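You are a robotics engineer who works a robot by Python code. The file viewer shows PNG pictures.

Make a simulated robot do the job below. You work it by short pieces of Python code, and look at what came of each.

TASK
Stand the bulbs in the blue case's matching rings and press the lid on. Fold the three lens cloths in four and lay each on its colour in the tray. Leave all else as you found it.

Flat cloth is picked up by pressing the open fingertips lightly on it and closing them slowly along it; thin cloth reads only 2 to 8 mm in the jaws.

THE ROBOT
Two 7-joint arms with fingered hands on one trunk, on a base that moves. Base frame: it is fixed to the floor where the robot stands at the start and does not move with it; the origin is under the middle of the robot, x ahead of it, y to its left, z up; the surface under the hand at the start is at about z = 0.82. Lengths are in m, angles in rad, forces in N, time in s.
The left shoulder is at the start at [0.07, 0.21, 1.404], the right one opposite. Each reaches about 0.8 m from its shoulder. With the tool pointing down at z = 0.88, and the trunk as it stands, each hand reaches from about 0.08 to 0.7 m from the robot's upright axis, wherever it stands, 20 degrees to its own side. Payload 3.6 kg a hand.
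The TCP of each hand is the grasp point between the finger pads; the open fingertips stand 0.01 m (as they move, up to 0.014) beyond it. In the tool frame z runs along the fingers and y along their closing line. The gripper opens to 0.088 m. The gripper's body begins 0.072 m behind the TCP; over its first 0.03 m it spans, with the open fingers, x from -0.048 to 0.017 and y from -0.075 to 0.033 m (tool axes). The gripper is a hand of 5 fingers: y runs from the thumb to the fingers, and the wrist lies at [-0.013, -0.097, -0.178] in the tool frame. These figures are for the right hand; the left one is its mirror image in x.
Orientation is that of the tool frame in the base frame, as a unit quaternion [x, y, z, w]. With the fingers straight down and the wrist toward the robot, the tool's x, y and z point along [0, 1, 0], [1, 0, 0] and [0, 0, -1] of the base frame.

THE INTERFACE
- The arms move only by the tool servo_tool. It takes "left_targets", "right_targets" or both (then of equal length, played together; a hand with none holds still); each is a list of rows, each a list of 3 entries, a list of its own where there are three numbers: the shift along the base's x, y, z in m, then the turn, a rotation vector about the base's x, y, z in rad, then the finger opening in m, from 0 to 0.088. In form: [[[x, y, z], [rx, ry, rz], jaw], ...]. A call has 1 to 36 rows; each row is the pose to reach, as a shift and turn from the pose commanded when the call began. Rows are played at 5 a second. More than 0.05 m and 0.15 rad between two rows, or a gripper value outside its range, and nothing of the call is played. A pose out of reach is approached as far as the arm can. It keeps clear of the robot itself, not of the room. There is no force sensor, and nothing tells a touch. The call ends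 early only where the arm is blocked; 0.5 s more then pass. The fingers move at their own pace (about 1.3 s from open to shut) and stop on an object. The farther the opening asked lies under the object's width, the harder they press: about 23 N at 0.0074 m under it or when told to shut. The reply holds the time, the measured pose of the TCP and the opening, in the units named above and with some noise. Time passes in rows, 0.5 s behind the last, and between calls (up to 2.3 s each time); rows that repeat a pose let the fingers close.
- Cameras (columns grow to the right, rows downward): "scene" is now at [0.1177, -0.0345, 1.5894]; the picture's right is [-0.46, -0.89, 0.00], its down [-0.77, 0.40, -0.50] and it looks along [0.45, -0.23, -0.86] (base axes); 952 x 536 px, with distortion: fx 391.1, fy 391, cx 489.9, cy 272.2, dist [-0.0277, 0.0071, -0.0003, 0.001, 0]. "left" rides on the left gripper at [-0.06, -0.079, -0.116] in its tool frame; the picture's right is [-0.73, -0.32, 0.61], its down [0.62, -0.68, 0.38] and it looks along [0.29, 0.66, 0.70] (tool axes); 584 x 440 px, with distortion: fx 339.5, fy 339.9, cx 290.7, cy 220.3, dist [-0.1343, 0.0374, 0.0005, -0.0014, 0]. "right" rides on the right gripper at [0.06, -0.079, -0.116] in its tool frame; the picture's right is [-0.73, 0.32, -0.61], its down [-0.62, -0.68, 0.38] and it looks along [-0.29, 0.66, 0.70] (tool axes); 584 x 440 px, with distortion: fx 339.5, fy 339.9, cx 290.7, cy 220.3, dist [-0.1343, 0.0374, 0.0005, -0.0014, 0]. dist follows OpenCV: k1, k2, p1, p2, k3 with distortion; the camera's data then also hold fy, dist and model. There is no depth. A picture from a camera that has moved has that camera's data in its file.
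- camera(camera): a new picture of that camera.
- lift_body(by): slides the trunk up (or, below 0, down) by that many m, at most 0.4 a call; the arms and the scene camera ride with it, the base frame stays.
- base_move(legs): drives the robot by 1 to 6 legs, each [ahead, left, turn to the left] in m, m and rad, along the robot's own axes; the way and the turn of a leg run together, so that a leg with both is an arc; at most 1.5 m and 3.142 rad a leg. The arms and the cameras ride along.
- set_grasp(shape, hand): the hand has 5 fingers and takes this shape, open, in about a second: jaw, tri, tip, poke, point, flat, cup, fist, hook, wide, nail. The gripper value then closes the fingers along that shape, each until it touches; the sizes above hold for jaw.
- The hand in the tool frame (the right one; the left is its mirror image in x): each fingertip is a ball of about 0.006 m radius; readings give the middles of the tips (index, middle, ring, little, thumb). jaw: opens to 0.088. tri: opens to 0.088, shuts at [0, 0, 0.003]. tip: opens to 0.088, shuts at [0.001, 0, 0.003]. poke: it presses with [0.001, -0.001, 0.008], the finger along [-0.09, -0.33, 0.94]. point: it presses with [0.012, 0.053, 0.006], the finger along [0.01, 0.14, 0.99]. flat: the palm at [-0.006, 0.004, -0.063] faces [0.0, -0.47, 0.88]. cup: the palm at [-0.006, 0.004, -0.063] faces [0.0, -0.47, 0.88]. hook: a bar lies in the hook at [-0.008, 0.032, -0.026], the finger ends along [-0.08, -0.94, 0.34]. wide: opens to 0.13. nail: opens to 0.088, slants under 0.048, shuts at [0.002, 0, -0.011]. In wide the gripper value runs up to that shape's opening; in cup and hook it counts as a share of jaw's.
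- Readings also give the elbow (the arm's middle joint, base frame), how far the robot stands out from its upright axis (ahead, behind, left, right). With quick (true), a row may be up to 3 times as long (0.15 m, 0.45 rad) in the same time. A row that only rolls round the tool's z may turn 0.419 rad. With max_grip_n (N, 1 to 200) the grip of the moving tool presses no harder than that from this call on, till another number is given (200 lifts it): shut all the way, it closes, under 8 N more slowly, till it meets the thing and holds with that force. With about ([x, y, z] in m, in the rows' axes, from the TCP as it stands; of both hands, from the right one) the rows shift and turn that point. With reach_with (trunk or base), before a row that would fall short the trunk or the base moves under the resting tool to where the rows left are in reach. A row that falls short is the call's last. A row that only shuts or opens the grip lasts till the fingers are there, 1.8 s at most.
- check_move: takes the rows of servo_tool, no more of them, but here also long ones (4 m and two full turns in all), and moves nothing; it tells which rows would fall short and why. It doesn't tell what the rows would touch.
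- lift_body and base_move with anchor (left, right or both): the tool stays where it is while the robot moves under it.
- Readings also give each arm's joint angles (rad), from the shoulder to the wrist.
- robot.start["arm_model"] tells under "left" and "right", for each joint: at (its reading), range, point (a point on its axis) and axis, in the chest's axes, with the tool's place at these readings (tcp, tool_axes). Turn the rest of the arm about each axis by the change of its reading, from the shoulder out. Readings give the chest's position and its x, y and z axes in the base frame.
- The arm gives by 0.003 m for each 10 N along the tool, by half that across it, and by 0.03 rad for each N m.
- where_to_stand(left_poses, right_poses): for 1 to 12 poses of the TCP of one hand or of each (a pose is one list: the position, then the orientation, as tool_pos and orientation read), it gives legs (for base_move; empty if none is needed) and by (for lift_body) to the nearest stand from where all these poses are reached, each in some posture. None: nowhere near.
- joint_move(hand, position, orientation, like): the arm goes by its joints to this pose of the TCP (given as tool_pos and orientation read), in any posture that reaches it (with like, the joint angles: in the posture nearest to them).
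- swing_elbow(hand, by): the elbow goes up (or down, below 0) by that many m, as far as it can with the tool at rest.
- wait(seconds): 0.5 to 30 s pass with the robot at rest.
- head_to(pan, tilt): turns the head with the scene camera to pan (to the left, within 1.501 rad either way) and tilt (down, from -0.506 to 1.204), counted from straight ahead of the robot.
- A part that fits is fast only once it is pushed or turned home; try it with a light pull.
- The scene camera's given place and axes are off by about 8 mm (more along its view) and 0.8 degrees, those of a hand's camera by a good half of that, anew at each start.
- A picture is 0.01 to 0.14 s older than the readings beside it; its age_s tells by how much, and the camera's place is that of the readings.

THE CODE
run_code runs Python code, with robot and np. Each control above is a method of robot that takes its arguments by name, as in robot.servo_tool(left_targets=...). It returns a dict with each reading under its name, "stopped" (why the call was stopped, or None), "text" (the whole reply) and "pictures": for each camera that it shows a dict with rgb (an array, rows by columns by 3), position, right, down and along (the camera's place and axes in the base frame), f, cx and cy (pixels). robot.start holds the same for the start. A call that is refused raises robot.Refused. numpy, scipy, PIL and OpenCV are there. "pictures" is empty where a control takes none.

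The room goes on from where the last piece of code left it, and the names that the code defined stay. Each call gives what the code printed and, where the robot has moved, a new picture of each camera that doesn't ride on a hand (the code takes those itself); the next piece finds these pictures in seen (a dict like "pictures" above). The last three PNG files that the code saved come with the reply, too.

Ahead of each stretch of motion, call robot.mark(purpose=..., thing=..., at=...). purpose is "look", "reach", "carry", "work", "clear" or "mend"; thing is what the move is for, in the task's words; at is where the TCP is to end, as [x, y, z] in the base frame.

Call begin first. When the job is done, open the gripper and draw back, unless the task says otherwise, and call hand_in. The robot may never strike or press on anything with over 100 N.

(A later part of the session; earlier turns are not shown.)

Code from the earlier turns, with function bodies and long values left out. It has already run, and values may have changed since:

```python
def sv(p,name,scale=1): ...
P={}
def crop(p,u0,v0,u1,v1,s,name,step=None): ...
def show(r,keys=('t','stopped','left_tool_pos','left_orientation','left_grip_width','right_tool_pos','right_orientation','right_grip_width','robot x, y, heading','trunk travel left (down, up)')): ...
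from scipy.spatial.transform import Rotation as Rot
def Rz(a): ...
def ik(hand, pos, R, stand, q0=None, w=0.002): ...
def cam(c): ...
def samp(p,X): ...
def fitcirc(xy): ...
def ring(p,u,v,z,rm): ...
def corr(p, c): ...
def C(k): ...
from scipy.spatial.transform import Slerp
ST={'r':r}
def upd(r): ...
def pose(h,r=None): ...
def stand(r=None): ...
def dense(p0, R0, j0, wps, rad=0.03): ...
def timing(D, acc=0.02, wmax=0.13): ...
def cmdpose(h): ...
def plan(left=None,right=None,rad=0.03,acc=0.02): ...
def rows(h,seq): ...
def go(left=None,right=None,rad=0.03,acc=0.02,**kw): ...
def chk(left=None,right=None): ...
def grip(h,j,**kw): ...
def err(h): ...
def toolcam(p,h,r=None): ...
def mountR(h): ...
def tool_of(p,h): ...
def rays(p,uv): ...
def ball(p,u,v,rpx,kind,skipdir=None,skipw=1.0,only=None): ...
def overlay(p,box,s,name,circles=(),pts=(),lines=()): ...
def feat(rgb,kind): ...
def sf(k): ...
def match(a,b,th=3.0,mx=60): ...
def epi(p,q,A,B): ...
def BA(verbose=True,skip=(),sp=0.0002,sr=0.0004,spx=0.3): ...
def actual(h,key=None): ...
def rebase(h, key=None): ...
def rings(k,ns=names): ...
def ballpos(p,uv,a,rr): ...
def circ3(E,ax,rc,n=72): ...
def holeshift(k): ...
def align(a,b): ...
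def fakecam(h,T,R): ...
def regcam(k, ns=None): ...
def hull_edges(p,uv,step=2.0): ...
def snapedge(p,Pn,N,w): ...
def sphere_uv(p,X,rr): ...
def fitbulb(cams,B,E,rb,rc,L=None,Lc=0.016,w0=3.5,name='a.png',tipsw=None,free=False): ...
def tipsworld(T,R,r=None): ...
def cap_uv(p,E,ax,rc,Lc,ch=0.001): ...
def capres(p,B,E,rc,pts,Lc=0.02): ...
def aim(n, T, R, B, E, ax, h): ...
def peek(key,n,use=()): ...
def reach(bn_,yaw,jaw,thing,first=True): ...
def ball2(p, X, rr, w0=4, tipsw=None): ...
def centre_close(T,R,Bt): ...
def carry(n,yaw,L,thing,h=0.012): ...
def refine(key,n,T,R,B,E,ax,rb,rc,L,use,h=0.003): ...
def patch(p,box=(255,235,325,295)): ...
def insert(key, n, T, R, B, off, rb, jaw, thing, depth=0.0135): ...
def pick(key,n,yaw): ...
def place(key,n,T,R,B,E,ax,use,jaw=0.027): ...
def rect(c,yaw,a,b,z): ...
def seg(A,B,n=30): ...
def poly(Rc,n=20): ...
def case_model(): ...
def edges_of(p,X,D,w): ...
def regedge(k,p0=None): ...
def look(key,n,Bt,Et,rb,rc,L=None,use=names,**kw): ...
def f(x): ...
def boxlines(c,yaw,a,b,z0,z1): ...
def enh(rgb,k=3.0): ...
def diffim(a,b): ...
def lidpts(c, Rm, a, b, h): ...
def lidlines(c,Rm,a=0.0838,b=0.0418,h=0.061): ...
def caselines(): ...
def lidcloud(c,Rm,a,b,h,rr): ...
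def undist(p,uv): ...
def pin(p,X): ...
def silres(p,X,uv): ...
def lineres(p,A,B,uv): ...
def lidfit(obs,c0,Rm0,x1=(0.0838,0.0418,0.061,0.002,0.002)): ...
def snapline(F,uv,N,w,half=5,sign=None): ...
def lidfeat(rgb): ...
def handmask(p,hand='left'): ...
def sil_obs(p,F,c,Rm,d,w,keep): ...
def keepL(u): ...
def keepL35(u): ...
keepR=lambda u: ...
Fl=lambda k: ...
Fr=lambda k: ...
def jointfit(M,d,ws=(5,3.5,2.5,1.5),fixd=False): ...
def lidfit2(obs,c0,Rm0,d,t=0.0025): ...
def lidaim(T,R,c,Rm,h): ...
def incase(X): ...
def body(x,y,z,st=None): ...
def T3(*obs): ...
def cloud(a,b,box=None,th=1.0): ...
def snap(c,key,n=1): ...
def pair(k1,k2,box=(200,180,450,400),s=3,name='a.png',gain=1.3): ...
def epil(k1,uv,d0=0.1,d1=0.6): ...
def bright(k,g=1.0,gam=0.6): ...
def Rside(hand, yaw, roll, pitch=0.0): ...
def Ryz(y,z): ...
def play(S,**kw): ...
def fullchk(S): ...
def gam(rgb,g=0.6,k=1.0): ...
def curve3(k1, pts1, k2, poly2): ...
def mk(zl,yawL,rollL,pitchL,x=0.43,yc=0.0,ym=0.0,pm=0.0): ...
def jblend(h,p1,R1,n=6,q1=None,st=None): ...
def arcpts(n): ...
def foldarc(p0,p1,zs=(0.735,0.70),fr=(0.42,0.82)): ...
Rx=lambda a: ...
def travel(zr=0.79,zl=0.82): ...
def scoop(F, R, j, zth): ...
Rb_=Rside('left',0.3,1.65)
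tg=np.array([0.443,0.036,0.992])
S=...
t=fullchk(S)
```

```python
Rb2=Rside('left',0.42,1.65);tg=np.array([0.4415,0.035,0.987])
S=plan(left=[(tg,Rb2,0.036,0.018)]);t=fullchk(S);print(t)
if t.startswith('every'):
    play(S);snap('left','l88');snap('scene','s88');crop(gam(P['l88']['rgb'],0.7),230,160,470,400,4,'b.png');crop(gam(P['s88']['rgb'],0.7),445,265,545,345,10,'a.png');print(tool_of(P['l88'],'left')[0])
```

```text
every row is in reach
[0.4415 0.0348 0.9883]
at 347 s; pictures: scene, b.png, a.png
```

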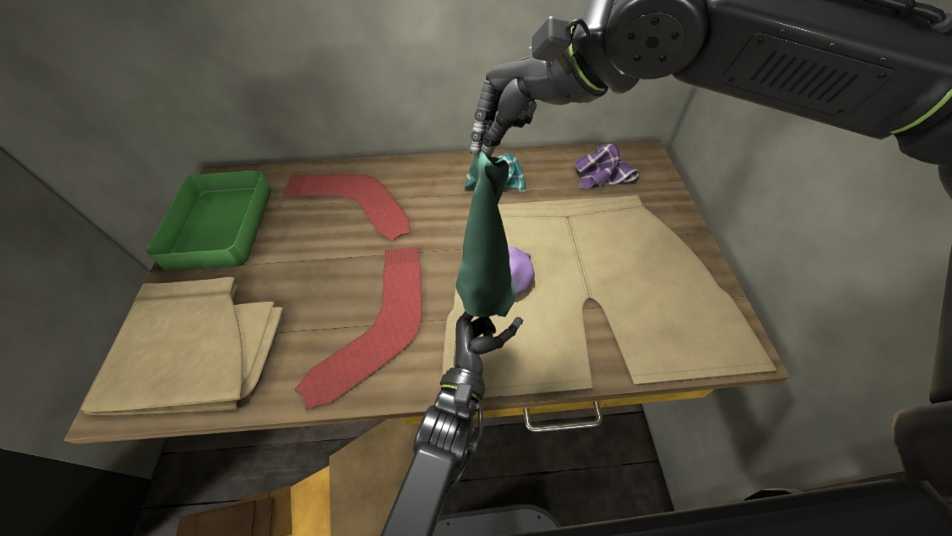

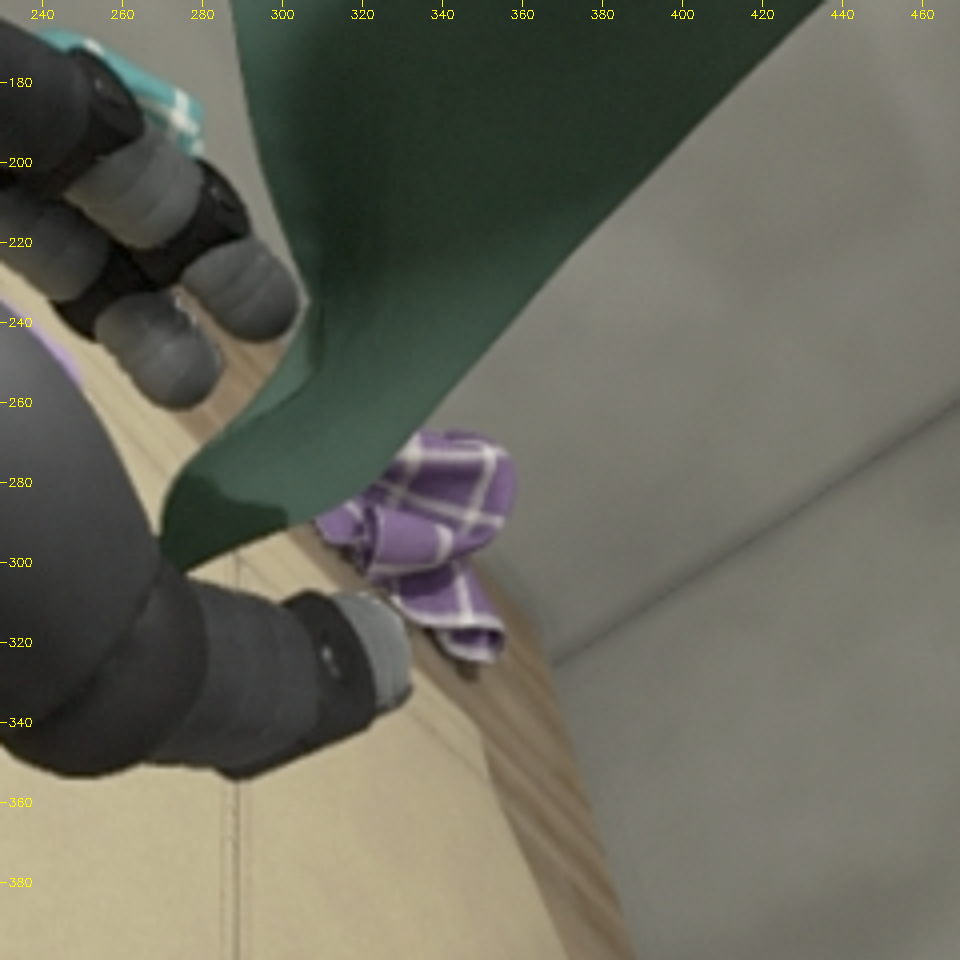

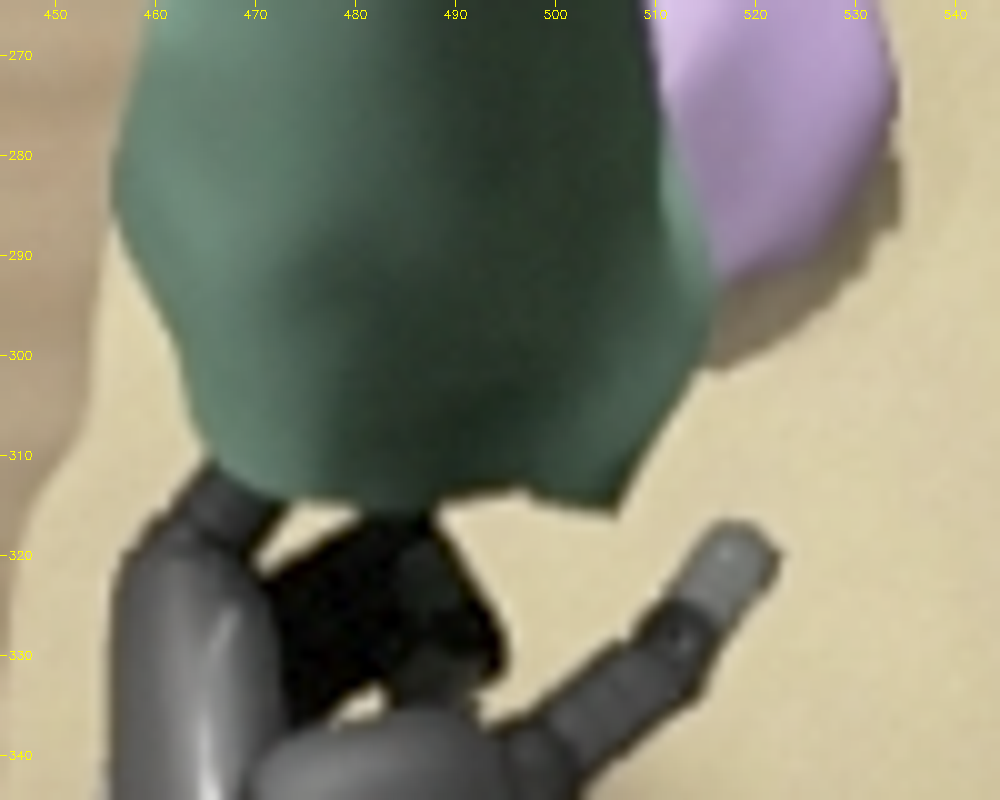

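```python
robot.mark(purpose='work',thing='green lens cloth',at=[0.48,0.15,1.25])
r=grip('left',0.0,max_grip_n=12);print(r['left_grip_width'],r['left_fingertips'])
snap('left','l89');crop(gam(P['l89']['rgb'],0.7),230,160,470,400,4,'b.png')
pl=np.array([0.49,0.16,1.25]);RLh=Rside('left',-0.2,0.6)
q1,e_,el=ik('left',pl,RLh,stand(),[1.5,0.9,-1.5,2.1,1.3,-1.0,1.2]);print(q1.round(2),e_)
Rs,_=jblend('left',pl,RLh,3,q1)
pl0=cmdpose('left')[0]
Lp=[np.array([0.455,0.11,1.06]),np.array([0.475,0.15,1.16]),pl]
Rp=[np.array([0.50,-0.01,1.245]),np.array([0.495,-0.055,1.21]),np.array([0.49,-0.06,1.16])]
Rr=[Rside('right',0.25,0.65),Rside('right',0.2,0.85),Rside('right',0.15,1.0)]
S=plan(left=[(Lp[i],Rs[i],0.0,0.035) for i in range(3)],right=[(Rp[i],Rr[i],0.0,0.035) for i in range(3)],rad=0.05,acc=0.012)
print([round(float(np.linalg.norm(a[0]-b[0])),3) for a,b in zip(S['left'],S['right'])])
t=fullchk(S);print(t)
```

```text
0.0 [[-0.0079, 0.0005, 0.0024], [0.0067, 0.0017, 0.0061], [0.0208, -0.0057, -0.0462], [0.0306, -0.0073, -0.0523], [0.0002, -0.0083, 0.0038]]
[ 1.76  0.98 -1.55  2.21  1.31 -0.91  1.47] 1.4811070737685172e-05
[0.268, 0.263, 0.255, 0.248, 0.241, 0.236, 0.231, 0.228, 0.224, 0.221, 0.218, 0.214, 0.21, 0.207, 0.204, 0.202, 0.203, 0.203, 0.204, 0.206, 0.207, 0.209, 0.211, 0.213, 0.217, 0.221, 0.226, 0.232, 0.236, 0.238]
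every row is in reach
at 349 s; pictures: scene, b.png
```

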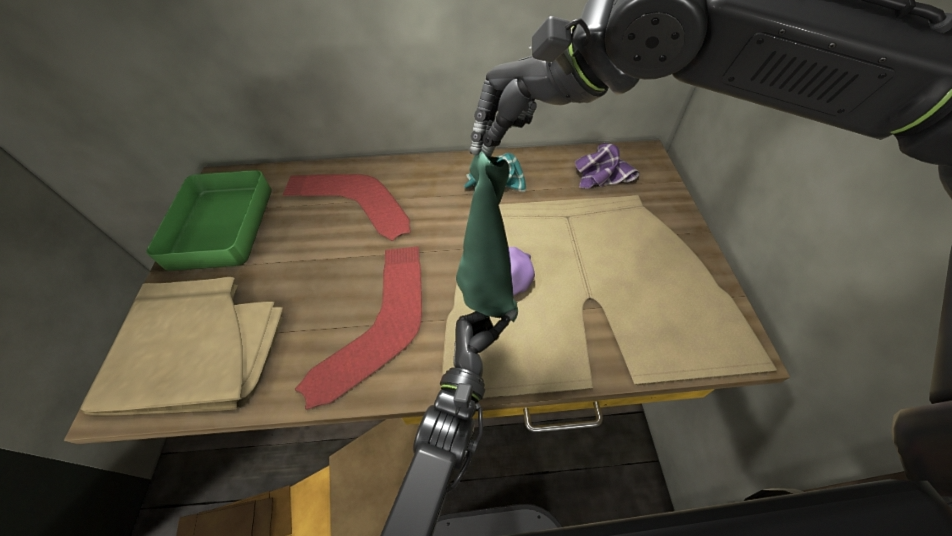

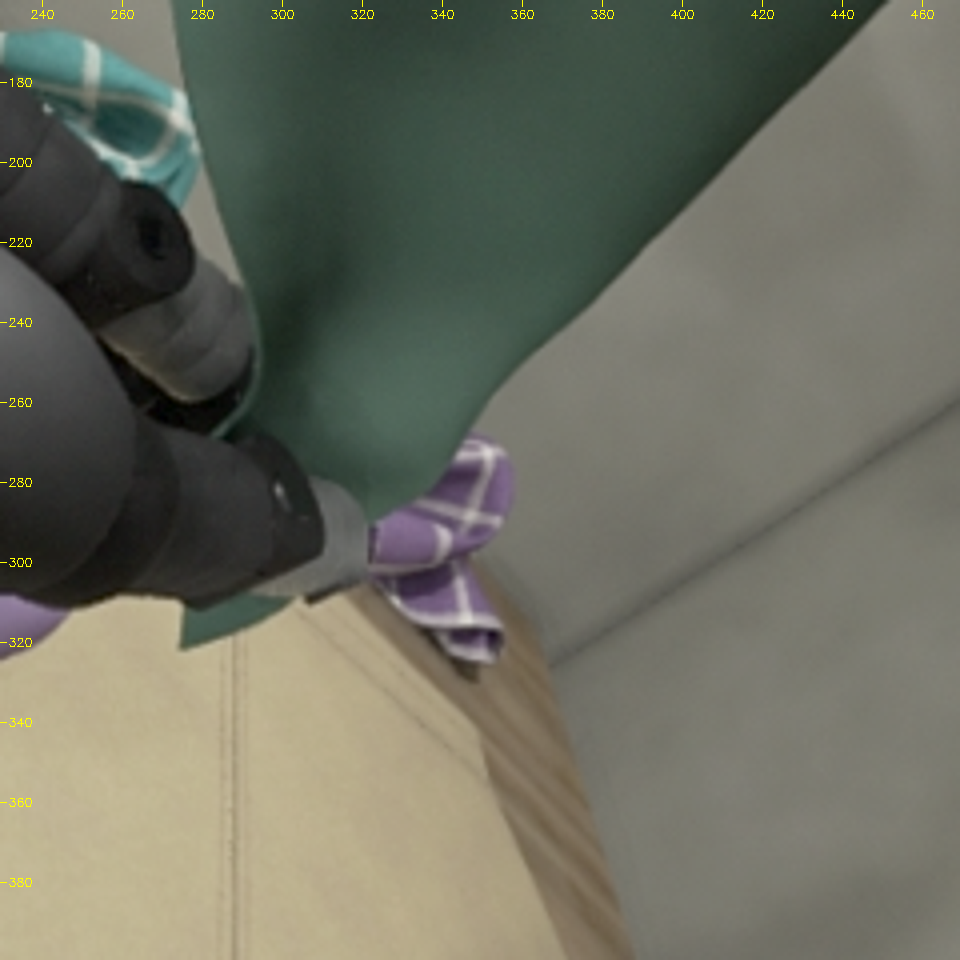

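```python
r=play(S);show(r);print(r['left_joint angles'],r['right_joint angles'],r['stands out'])
for c,k in (('scene','s90'),('left','l90'),('right','r90')): snap(c,k)
sv(gam(P['l90']['rgb'],0.8),'b.png',1.5);sv(gam(P['r90']['rgb'],0.8),'c.png',1.5)
```

```text
{'t': 356.6, 'stopped': None, 'left_tool_pos': [0.4916, 0.1601, 1.2505], 'left_orientation': [0.741, 0.605, -0.227, 0.185], 'left_grip_width': 0.0, 'right_tool_pos': [0.4901, -0.0623, 1.1605], 'right_orientation': [0.571, 0.668, 0.311, -0.363], 'right_grip_width': 0.0, 'robot x, y, heading': [0.0194, 0.136, -0.082], 'trunk travel left (down, up)': [-0.861, 0.079]}
[1.278, 0.885, -0.997, 2.213, 1.213, -1.21, 1.365] [1.164, 1.269, -1.351, 1.953, 2.192, -0.503, 0.29] [0.536, 0.267, 0.504, 0.563]
at 357 s; pictures: scene, b.png, c.png
```

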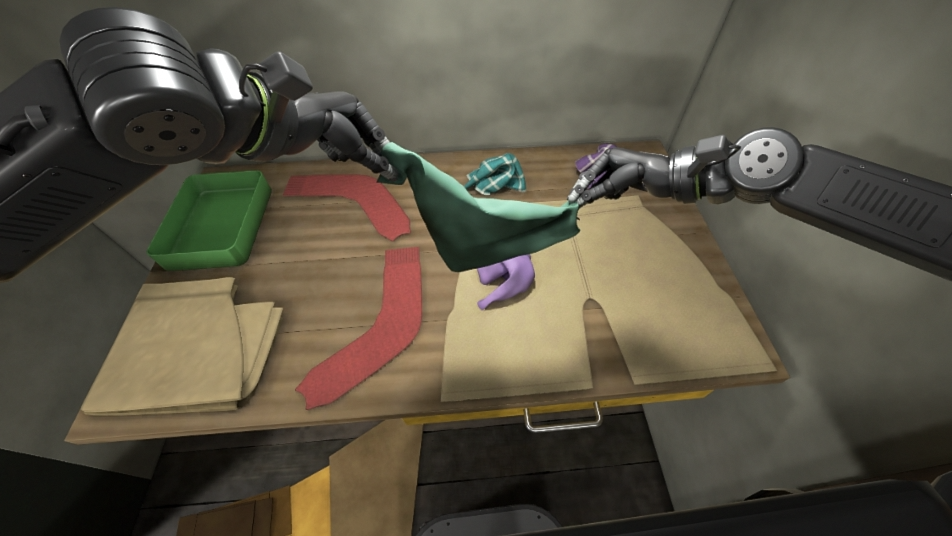

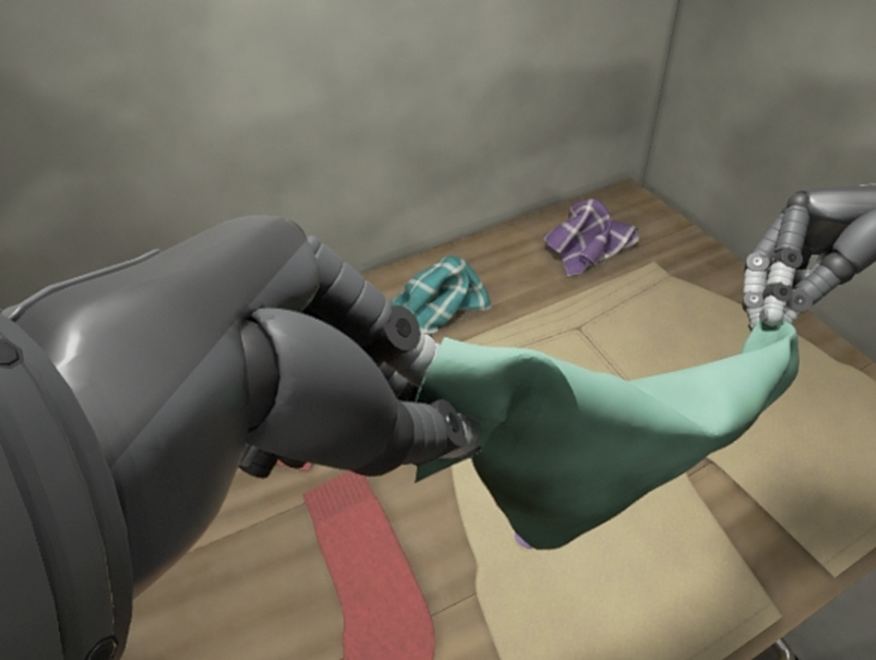

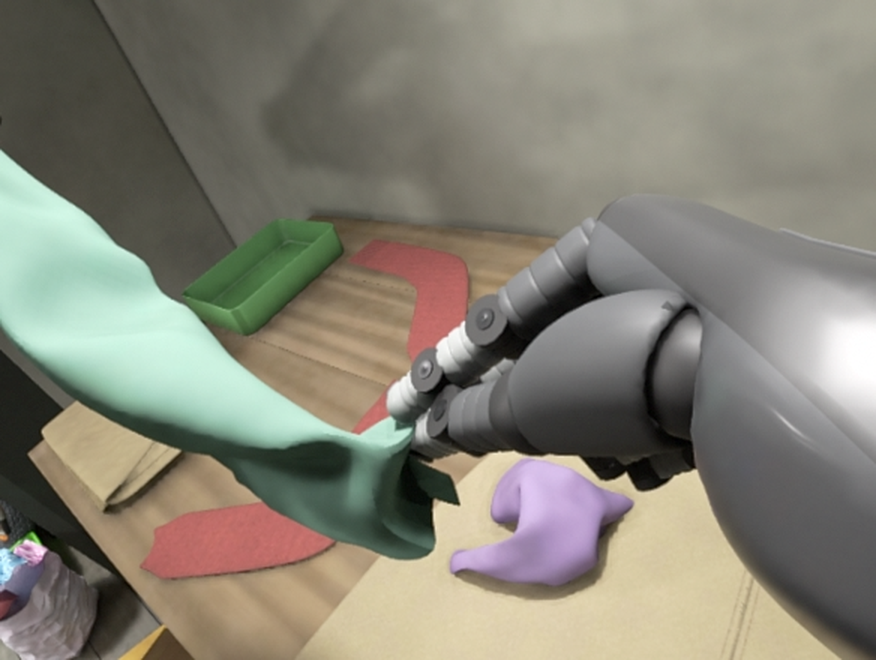

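```python
robot.mark(purpose='reach',thing='green lens cloth',at=[0.47,-0.04,1.08])
grip('right',0.04)
S=plan(right=[((0.48,-0.085,1.15),Rside('right',0.15,1.0),0.04,0.03),((0.47,-0.06,1.09),Rside('right',0.1,1.1),0.04,0.03)]);t=fullchk(S);print(t)
r=play(S);print(r['right_joint angles'],r['stands out'])
for c,k in (('scene','s91'),('left','l91'),('right','r91')): snap(c,k)
crop(gam(P['s91']['rgb'],0.7),330,120,500,350,4,'a.png');sv(gam(P['l91']['rgb'],0.8),'b.png',1.5);sv(gam(P['r91']['rgb'],0.8),'c.png',1.5)
```

```text
every row is in reach
[0.871, 1.267, -1.295, 1.936, 2.506, -0.346, -0.12] [0.524, 0.267, 0.504, 0.564]
at 360 s; pictures: scene, a.png, b.png, c.png
```

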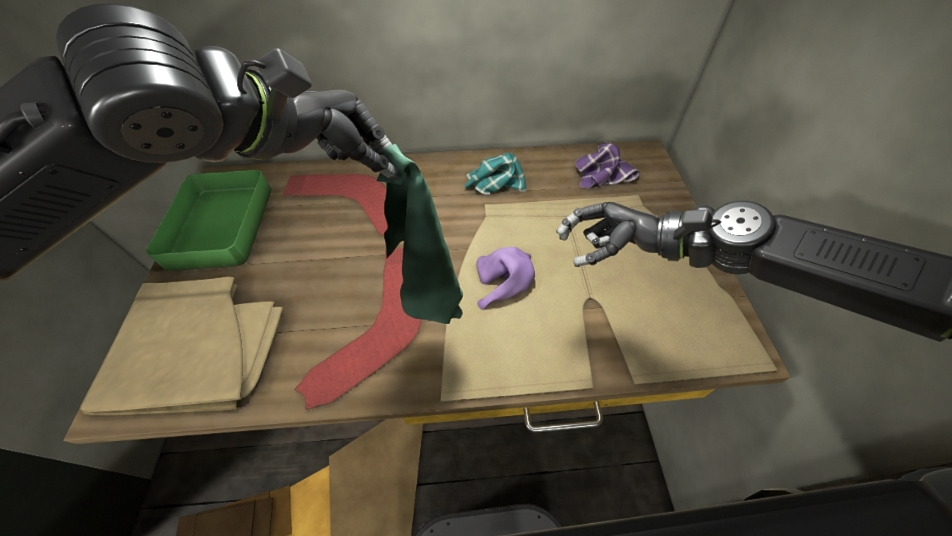

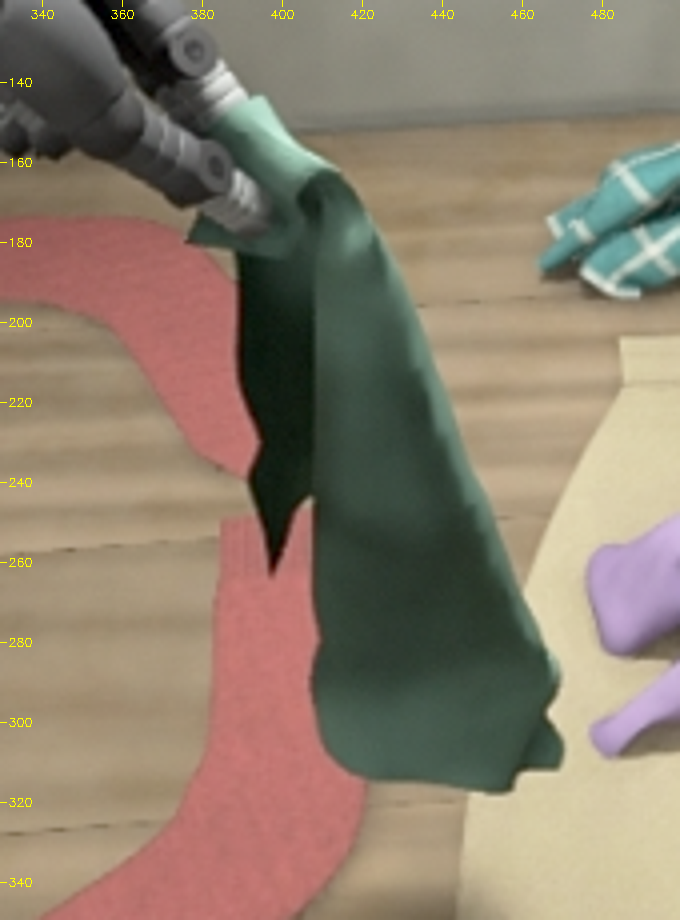

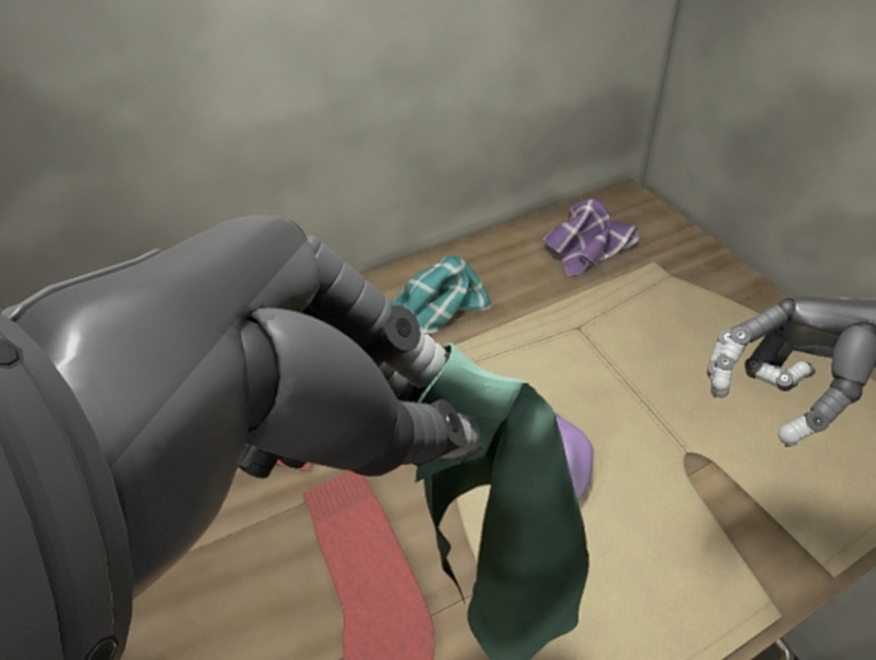

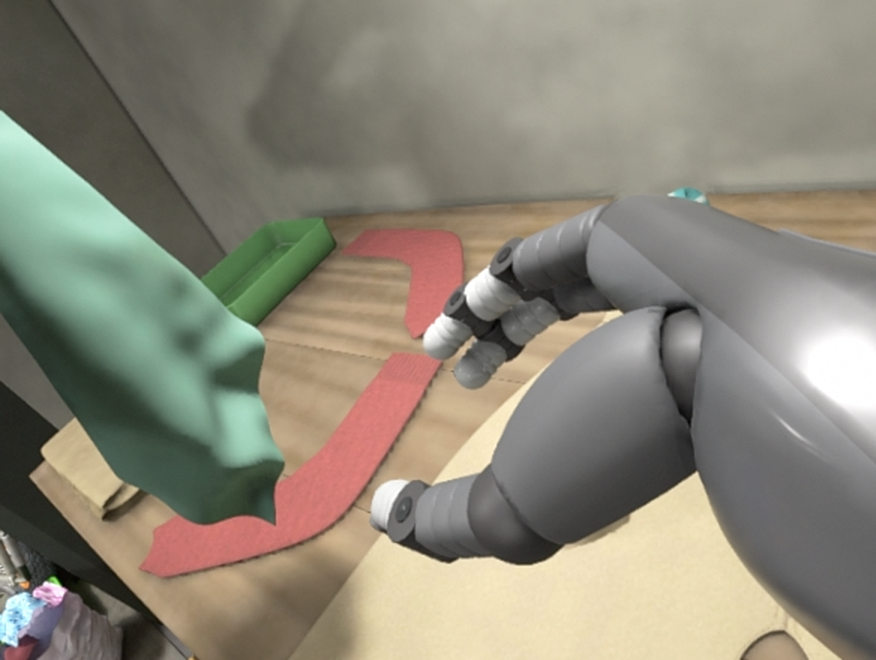

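```python
for c,k in (('scene','s92'),('left','l92'),('right','r92')): snap(c,k)
crop(gam(P['s92']['rgb'],0.5),365,130,485,330,5,'a.png');crop(gam(P['l92']['rgb'],0.5),250,210,420,440,4,'b.png');crop(gam(P['r92']['rgb'],0.7),0,60,240,370,3,'c.png')
print(T3(('s91',397,263),('l91',309,400)))
```

```text
(array([0.4713, 0.1759, 1.1131]), np.float64(4.5))
at 363 s; pictures: a.png, b.png, c.png
```

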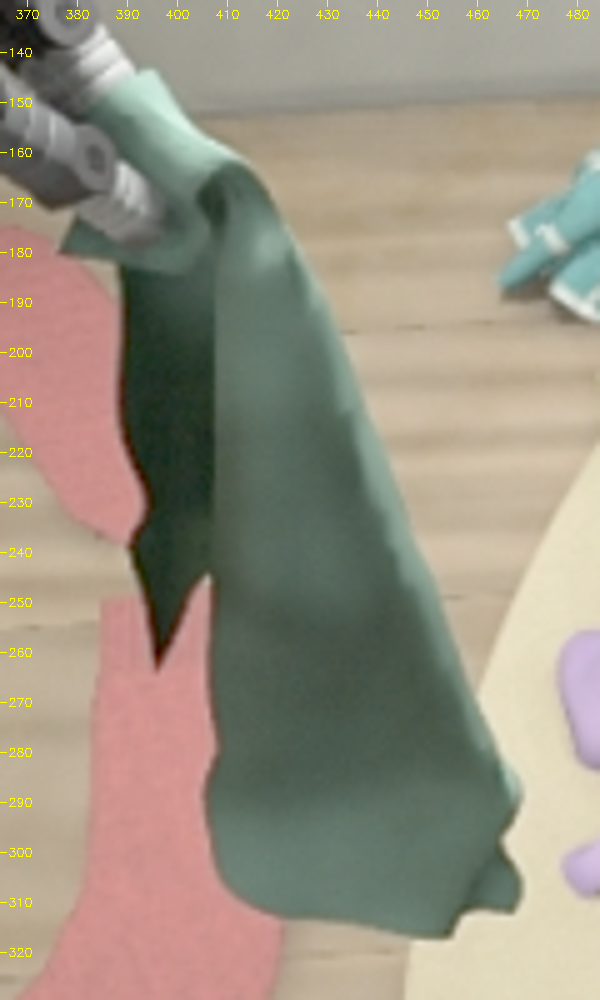

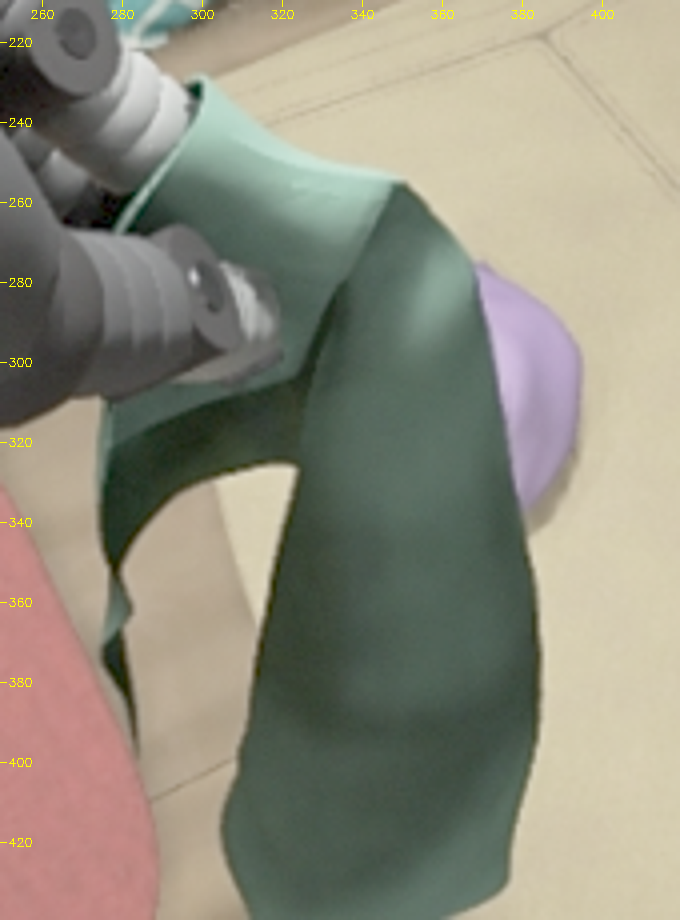

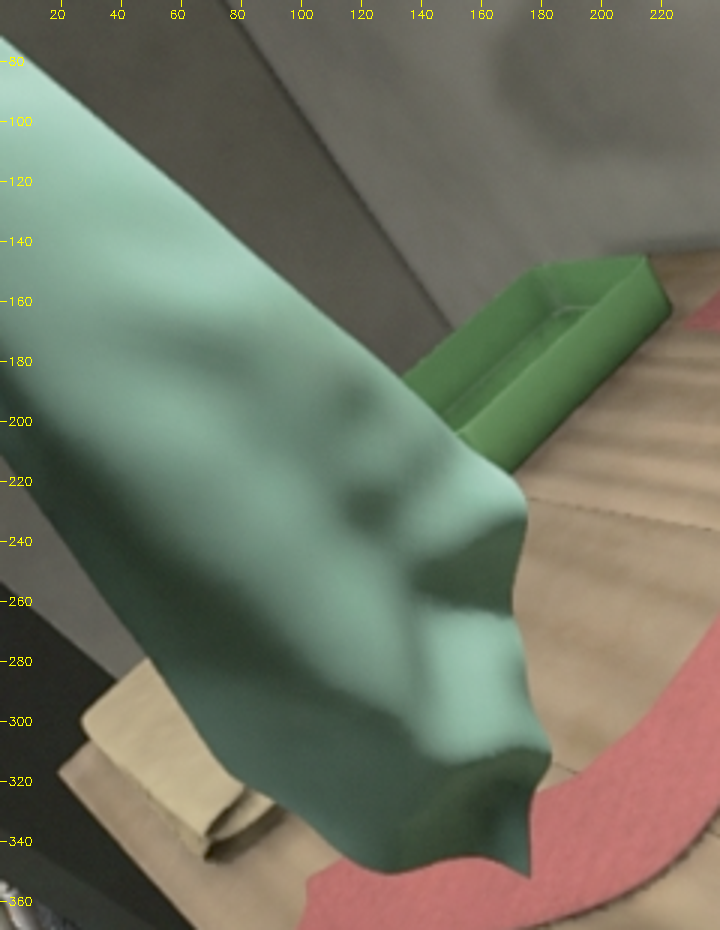

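```python
print('E',T3(('s92',396,263),('l92',284,398)))
print('kink',T3(('s92',390.5,238),('l92',275,371)),T3(('s92',393.5,230),('l92',282,362)))
curve3('s92',[(389,215),(389,200),(389,185)],'l92',[(277,350),(274,335),(275,310)])
curve3('s92',[(399,255),(403,248),(406,244)],'l92',[(284,398),(280,360),(283,343),(292,333),(305,327),(324,325)])
print('low',T3(('s92',467,312),('r92',176,351)),T3(('s92',455,317),('r92',176,351)))
print('roll',T3(('s92',406,290),('l92',305,417)))
print(tool_of(P['l92'],'left')[0])
for yaw,roll,pt,pos in ((0.8,0.3,0.5,(0.5,0.10,1.2)),(1.2,0.3,0.5,(0.5,0.1,1.2)),(1.2,0.9,0.3,(0.5,0.1,1.2)),(1.5,0.9,0.3,(0.55,0.1,1.2)),(1.2,0.6,0.0,(0.55,0.1,1.22))):
    q,e_,el=ik('left',pos,Rside('left',yaw,roll,pt),stand(),ST['r']['left_joint angles']);print(yaw,roll,pt,q.round(2),round(e_,4),el.round(2))
```

```text
E (array([0.4918, 0.1857, 1.0845]), np.float64(0.9))
kink (array([0.5007, 0.1836, 1.1274]), np.float64(0.5)) (array([0.498 , 0.1767, 1.1444]), np.float64(0.9))
(389, 215) [0.5021 0.1766 1.168 ] [276. 343.] 0.1
(389, 200) [0.5064 0.1722 1.1885] [275. 322.] 0.1
(389, 185) [0.5035 0.167  1.2137] [275. 310.] 9.5
(399, 255) [0.5064 0.1801 1.0835] [282. 379.] 0.0
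(403, 248) [0.5205 0.1741 1.0807] [280. 363.] 0.1
(406, 244) [0.5276 0.1694 1.0801] [281. 354.] 0.0
low (array([0.4543, 0.0961, 0.9825]), np.float64(0.5)) (array([0.4589, 0.1158, 0.9648]), np.float64(0.6))
roll (array([0.4781, 0.1788, 1.0369]), np.float64(1.7))
[0.4915 0.161  1.2506]
0.8 0.3 0.5 [ 2.47 -0.4  -2.36  1.84  1.69 -1.41  2.9 ] 0.003 [0.28 0.19 1.53]
1.2 0.3 0.5 [ 2.48 -0.4  -2.42  1.7   1.98 -1.41  2.88] 0.0423 [0.28 0.19 1.53]
1.2 0.9 0.3 [ 0.06 -0.4  -0.74  2.02 -1.46 -1.41  1.81] 0.0539 [0.13 0.2  1.05]
1.5 0.9 0.3 [ 0.21 -0.4  -0.61  1.81 -1.5  -1.41  1.99] 0.0923 [0.18 0.2  1.06]
1.2 0.6 0.0 [ 2.63 -0.38 -2.57  1.77  1.99 -0.91  3.  ] 0.0016 [0.25 0.2  1.56]
at 363 s; pictures: none, as the robot has not moved
```

```python
for yaw,roll,pt,pos in ((0.2,0.3,0.3,(0.55,0.10,1.25)),(0.35,0.3,0.3,(0.57,0.12,1.25)),(0.35,0.0,0.4,(0.57,0.12,1.25)),(0.3,0.6,0.2,(0.57,0.12,1.25))):
    q,e_,el=ik('left',pos,Rside('left',yaw,roll,pt),stand(),ST['r']['left_joint angles']);print('L',yaw,roll,pt,q.round(2),round(e_,4),el.round(2))
for yaw,roll in ((1.3,-1.0),(1.57,-1.0),(1.57,-1.4),(1.3,-1.4)):
  for q0 in (ST['r']['right_joint angles'],[1.3,0.8,-1.5,2.0,0.3,-0.5,0.3]):
    q,e_,el=ik('right',(0.55,0.13,1.10),Rside('right',yaw,roll),stand(),q0);print('R',yaw,roll,q.round(2),round(e_,4),el.round(2))
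```

```text
L 0.2 0.3 0.3 [ 2.31  0.27 -2.14  2.03  1.07 -1.19  2.34] 0.0 [0.35 0.38 1.52]
L 0.35 0.3 0.3 [ 2.34  0.22 -2.22  1.96  1.15 -1.21  2.4 ] 0.0 [0.34 0.36 1.52]
L 0.35 0.0 0.4 [ 2.43 -0.02 -2.32  1.84  1.34 -1.25  2.19] 0.0 [0.32 0.3  1.54]
L 0.3 0.6 0.2 [ 2.08  0.53 -1.97  2.08  0.85 -1.2   2.45] 0.0 [0.37 0.45 1.45]
R 1.3 -1.0 [ 1.08  0.46 -1.45  2.02  0.13 -1.08 -0.01] 0.0 [ 0.32 -0.21  1.19]
R 1.3 -1.0 [ 1.08  0.46 -1.45  2.02  0.13 -1.08 -0.01] 0.0 [ 0.32 -0.21  1.19]
R 1.57 -1.0 [ 0.97  0.55 -1.29  2.    0.39 -0.79 -0.42] 0.0 [ 0.29 -0.23  1.18]
R 1.57 -1.0 [ 0.97  0.55 -1.29  2.    0.39 -0.79 -0.42] 0.0 [ 0.29 -0.23  1.18]
R 1.57 -1.4 [ 0.53  0.47 -1.01  2.   -0.09 -0.57 -0.69] 0.0 [ 0.22 -0.21  1.09]
R 1.57 -1.4 [ 0.53  0.47 -1.01  2.   -0.09 -0.57 -0.69] 0.0 [ 0.22 -0.21  1.09]
R 1.3 -1.4 [ 0.38  0.26 -0.94  1.99 -0.42 -0.82 -0.64] 0.0 [ 0.2  -0.14  1.05]
R 1.3 -1.4 [ 0.38  0.26 -0.94  1.99 -0.42 -0.82 -0.64] 0.0 [ 0.2  -0.14  1.05]
at 363 s; pictures: none, as the robot has not moved
```

```python
for pos in ((0.503,0.178,1.10),(0.53,0.11,1.10)):
  for yaw,roll in ((1.15,-1.2),(1.3,-1.2),(1.3,-1.4),(1.45,-1.3)):
    q,e_,el=ik('right',pos,Rside('right',yaw,roll),stand(),[1.0,0.5,-1.3,2.0,0.3,-0.8,-0.3]);print('R',pos,yaw,roll,q.round(2),round(e_,4),el.round(2))
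    q,e_,el=ik('right',np.array(pos)-0.06*Rside('right',yaw,roll)[:,2],Rside('right',yaw,roll),stand(),q);print('      pre',q.round(2),round(e_,4),el.round(2))
```

```text
R (0.503, 0.178, 1.1) 1.15 -1.2 [ 0.21 -0.06 -0.91  2.02 -0.55 -1.11 -0.75] 0.0 [ 0.16 -0.04  1.03]
      pre [ 0.05 -0.18 -0.98  2.11 -0.7  -1.15 -0.86] 0.0 [ 0.11 -0.    1.03]
R (0.503, 0.178, 1.1) 1.3 -1.2 [ 0.29  0.07 -0.93  2.07 -0.34 -1.06 -0.77] 0.0 [ 0.18 -0.09  1.04]
      pre [ 0.09 -0.06 -0.95  2.21 -0.47 -1.13 -0.94] 0.0 [ 0.12 -0.04  1.02]
R (0.503, 0.178, 1.1) 1.3 -1.4 [ 0.26  0.12 -1.    2.03 -0.58 -0.89 -0.69] 0.0 [ 0.17 -0.1   1.03]
      pre [ 0.08  0.05 -1.04  2.15 -0.7  -0.93 -0.8 ] 0.0 [ 0.11 -0.07  1.02]
R (0.503, 0.178, 1.1) 1.45 -1.3 [ 0.38  0.24 -1.01  2.09 -0.26 -0.9  -0.72] 0.0 [ 0.2  -0.14  1.05]
      pre [ 0.16  0.14 -0.98  2.26 -0.34 -0.98 -0.92] 0.0 [ 0.14 -0.1   1.02]
R (0.53, 0.11, 1.1) 1.15 -1.2 [ 0.25  0.1  -0.78  2.09 -0.35 -1.06 -0.79] 0.0 [ 0.17 -0.1   1.03]
      pre [ 0.09 -0.03 -0.81  2.23 -0.48 -1.14 -0.94] 0.0 [ 0.12 -0.05  1.02]
R (0.53, 0.11, 1.1) 1.3 -1.2 [ 0.37  0.29 -0.86  2.12 -0.15 -1.   -0.73] 0.0 [ 0.19 -0.16  1.05]
      pre [ 0.16  0.13 -0.8   2.3  -0.24 -1.12 -0.94] 0.0 [ 0.14 -0.1   1.03]
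R (0.53, 0.11, 1.1) 1.3 -1.4 [ 0.29  0.3  -0.88  2.09 -0.4  -0.81 -0.71] 0.0 [ 0.17 -0.16  1.04]
      pre [ 0.1   0.22 -0.88  2.25 -0.49 -0.87 -0.84] 0.0 [ 0.12 -0.13  1.02]
R (0.53, 0.11, 1.1) 1.45 -1.3 [ 0.44  0.45 -0.94  2.12 -0.09 -0.79 -0.69] 0.0 [ 0.2  -0.2   1.07]
      pre [ 0.24  0.38 -0.87  2.32 -0.14 -0.91 -0.85] 0.0 [ 0.15 -0.18  1.04]
at 363 s; pictures: none, as the robot has not moved
```

```python
RLh2=Rside('left',-0.08,0.6);plh=np.array([0.53,0.10,1.25])
Re=Rside('right',1.35,-1.25);pre=np.array([0.455,0.135,1.125])
q1,e_,el=ik('right',pre,Re,stand(),[0.2,0.2,-0.85,2.3,-0.2,-1.0,-0.9]);print(q1.round(2),e_)
Rs,_=jblend('right',pre,Re,4,q1)
Rp=[(0.44,-0.05,1.09),(0.42,0.0,1.10),(0.425,0.08,1.115),pre]
pl0,Rl0_=cmdpose('left');sl=Slerp([0,1],Rot.from_matrix([Rl0_,RLh2]))
S=plan(right=[(Rp[i],Rs[i],0.032) for i in range(4)],left=[(pl0+(plh-pl0)*f,sl(f).as_matrix(),0.0) for f in (0.4,0.8,1.0,1.0)],rad=0.04)
robot.mark(purpose='reach',thing='green lens cloth',at=[0.54,0.115,1.10])
t=fullchk(S);print(len(S['left']),t)
if t.startswith('every'):
    r=play(S);show(r);print(r['left_joint angles'],r['right_joint angles'])
    for c,k in (('scene','s93'),('left','l93'),('right','r93')): snap(c,k)
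    crop(gam(P['s93']['rgb'],0.6),390,110,530,330,4,'a.png');crop(gam(P['l93']['rgb'],0.6),230,210,420,440,4,'b.png');sv(gam(P['r93']['rgb'],0.7),'c.png',1.6)
```

```text
[ 0.1   0.15 -0.84  2.35 -0.28 -1.07 -0.98] 3.0995881392165095e-05
25 every row is in reach
{'t': 369.5, 'stopped': None, 'left_tool_pos': [0.5304, 0.1027, 1.25], 'left_orientation': [0.702, 0.648, -0.218, 0.2], 'left_grip_width': 0.0, 'right_tool_pos': [0.4559, 0.1337, 1.1248], 'right_orientation': [0.087, 0.805, -0.063, 0.583], 'right_grip_width': 0.0317, 'robot x, y, heading': [0.0194, 0.136, -0.082], 'trunk travel left (down, up)': [-0.861, 0.079]}
[1.477, 0.681, -1.239, 2.047, 1.068, -1.197, 1.597] [0.661, 0.461, -1.314, 2.358, -0.319, -1.253, -0.314]
at 370 s; pictures: scene, a.png, b.png, c.png
```

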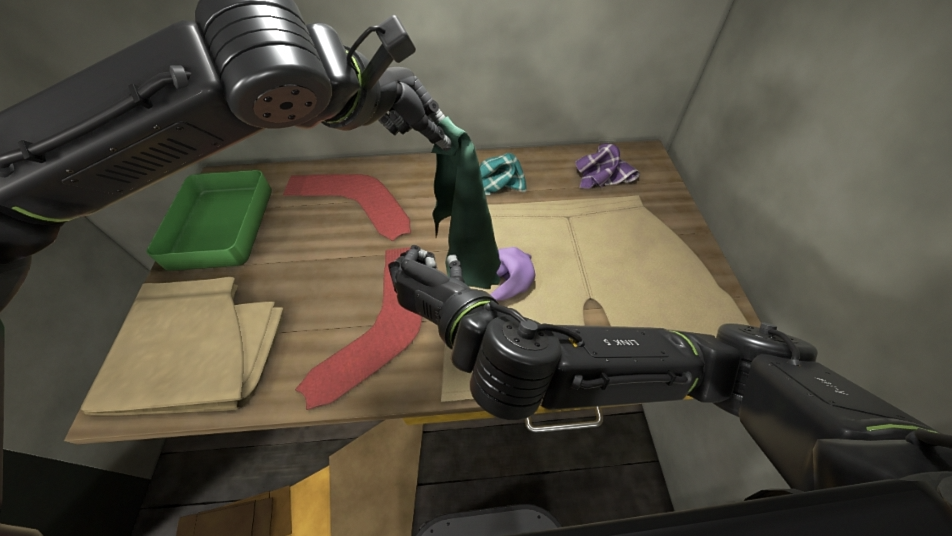

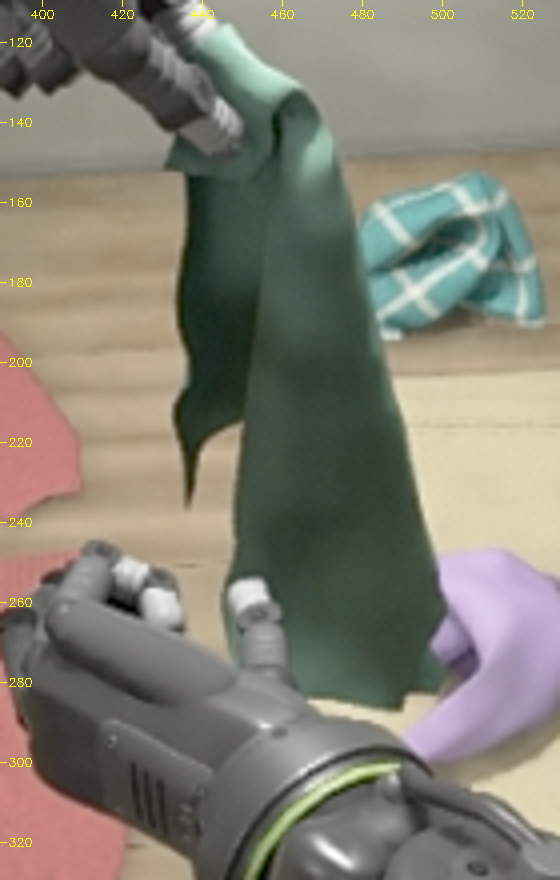

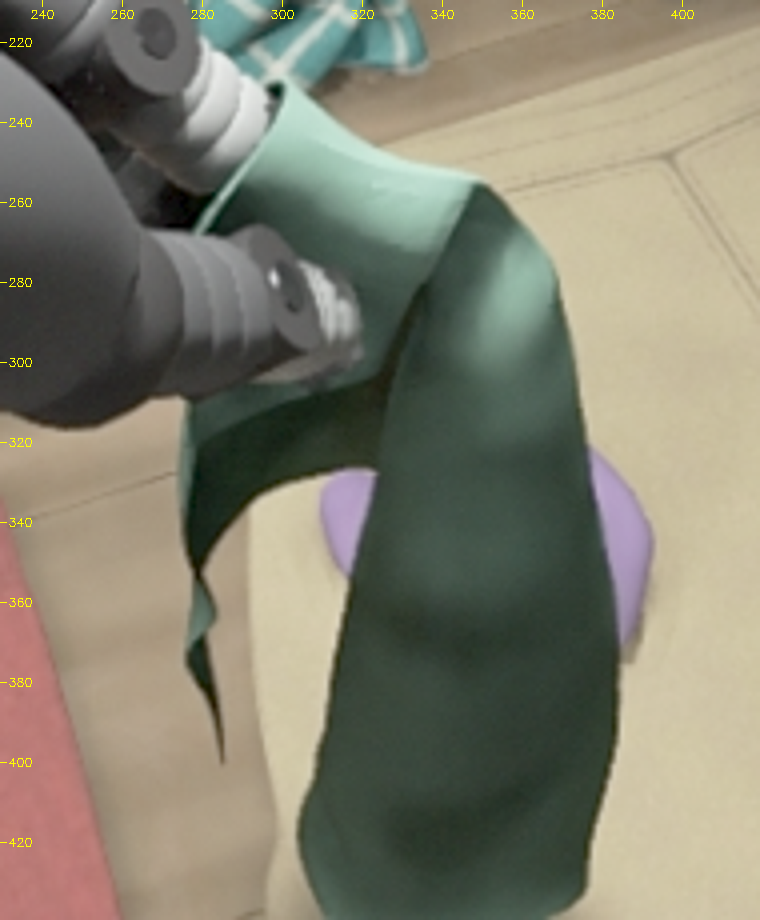

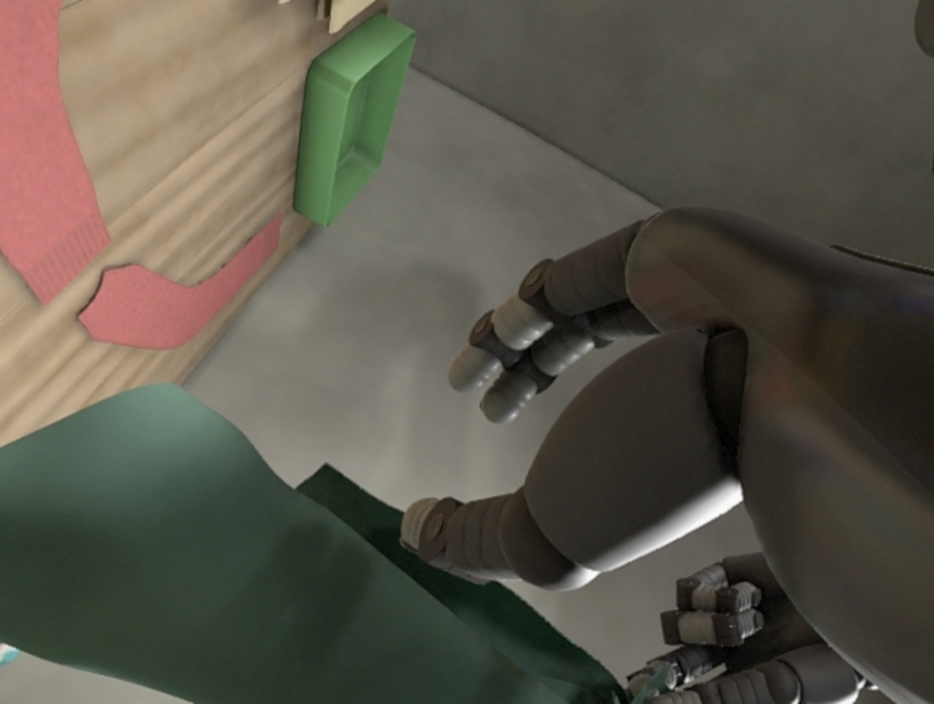

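```python
E,e_=T3(('s93',436,236),('l93',285,400),('r93',204,290));print(E,e_)
print(T3(('s93',433,211),('l93',276,372)))
curve3('s93',[(438,226),(441,220),(446,216)],'l93',[(285,400),(280,360),(283,343),(292,333),(305,328),(323,326)])
Re2=Rside('right',1.4,-1.25)
tg=E+np.array([0.015,-0.001,0.017])-0.003*Re2[:,2];print(tg)
S=plan(right=[(tg-0.035*Re2[:,2]+[0,0.003,0],Re2,0.026,0.025),(tg,Re2,0.026,0.015)]);t=fullchk(S);print(t)
if t.startswith('every'):
    r=play(S)
    for c,k in (('scene','s94'),('left','l94'),('right','r94')): snap(c,k)
    crop(gam(P['s94']['rgb'],0.6),400,170,500,290,7,'a.png');crop(gam(P['l94']['rgb'],0.6),230,300,370,440,6,'b.png');crop(gam(P['r94']['rgb'],0.6),170,170,410,410,4,'c.png');print(tool_of(P['r94'],'right')[0])
```

```text
[0.525  0.1262 1.0893] 1.8
(array([0.5325, 0.1242, 1.1352]), np.float64(0.4))
(438, 226) [0.5439 0.1204 1.092 ] [282. 374.] 0.1
(441, 220) [0.5614 0.1146 1.0852] [281. 355.] 0.0
(446, 216) [0.5751 0.1059 1.078 ] [285. 341.] 0.0
[0.5372 0.1257 1.1072]
every row is in reach
[0.5389 0.1249 1.1058]
at 372 s; pictures: scene, a.png, b.png, c.png
```

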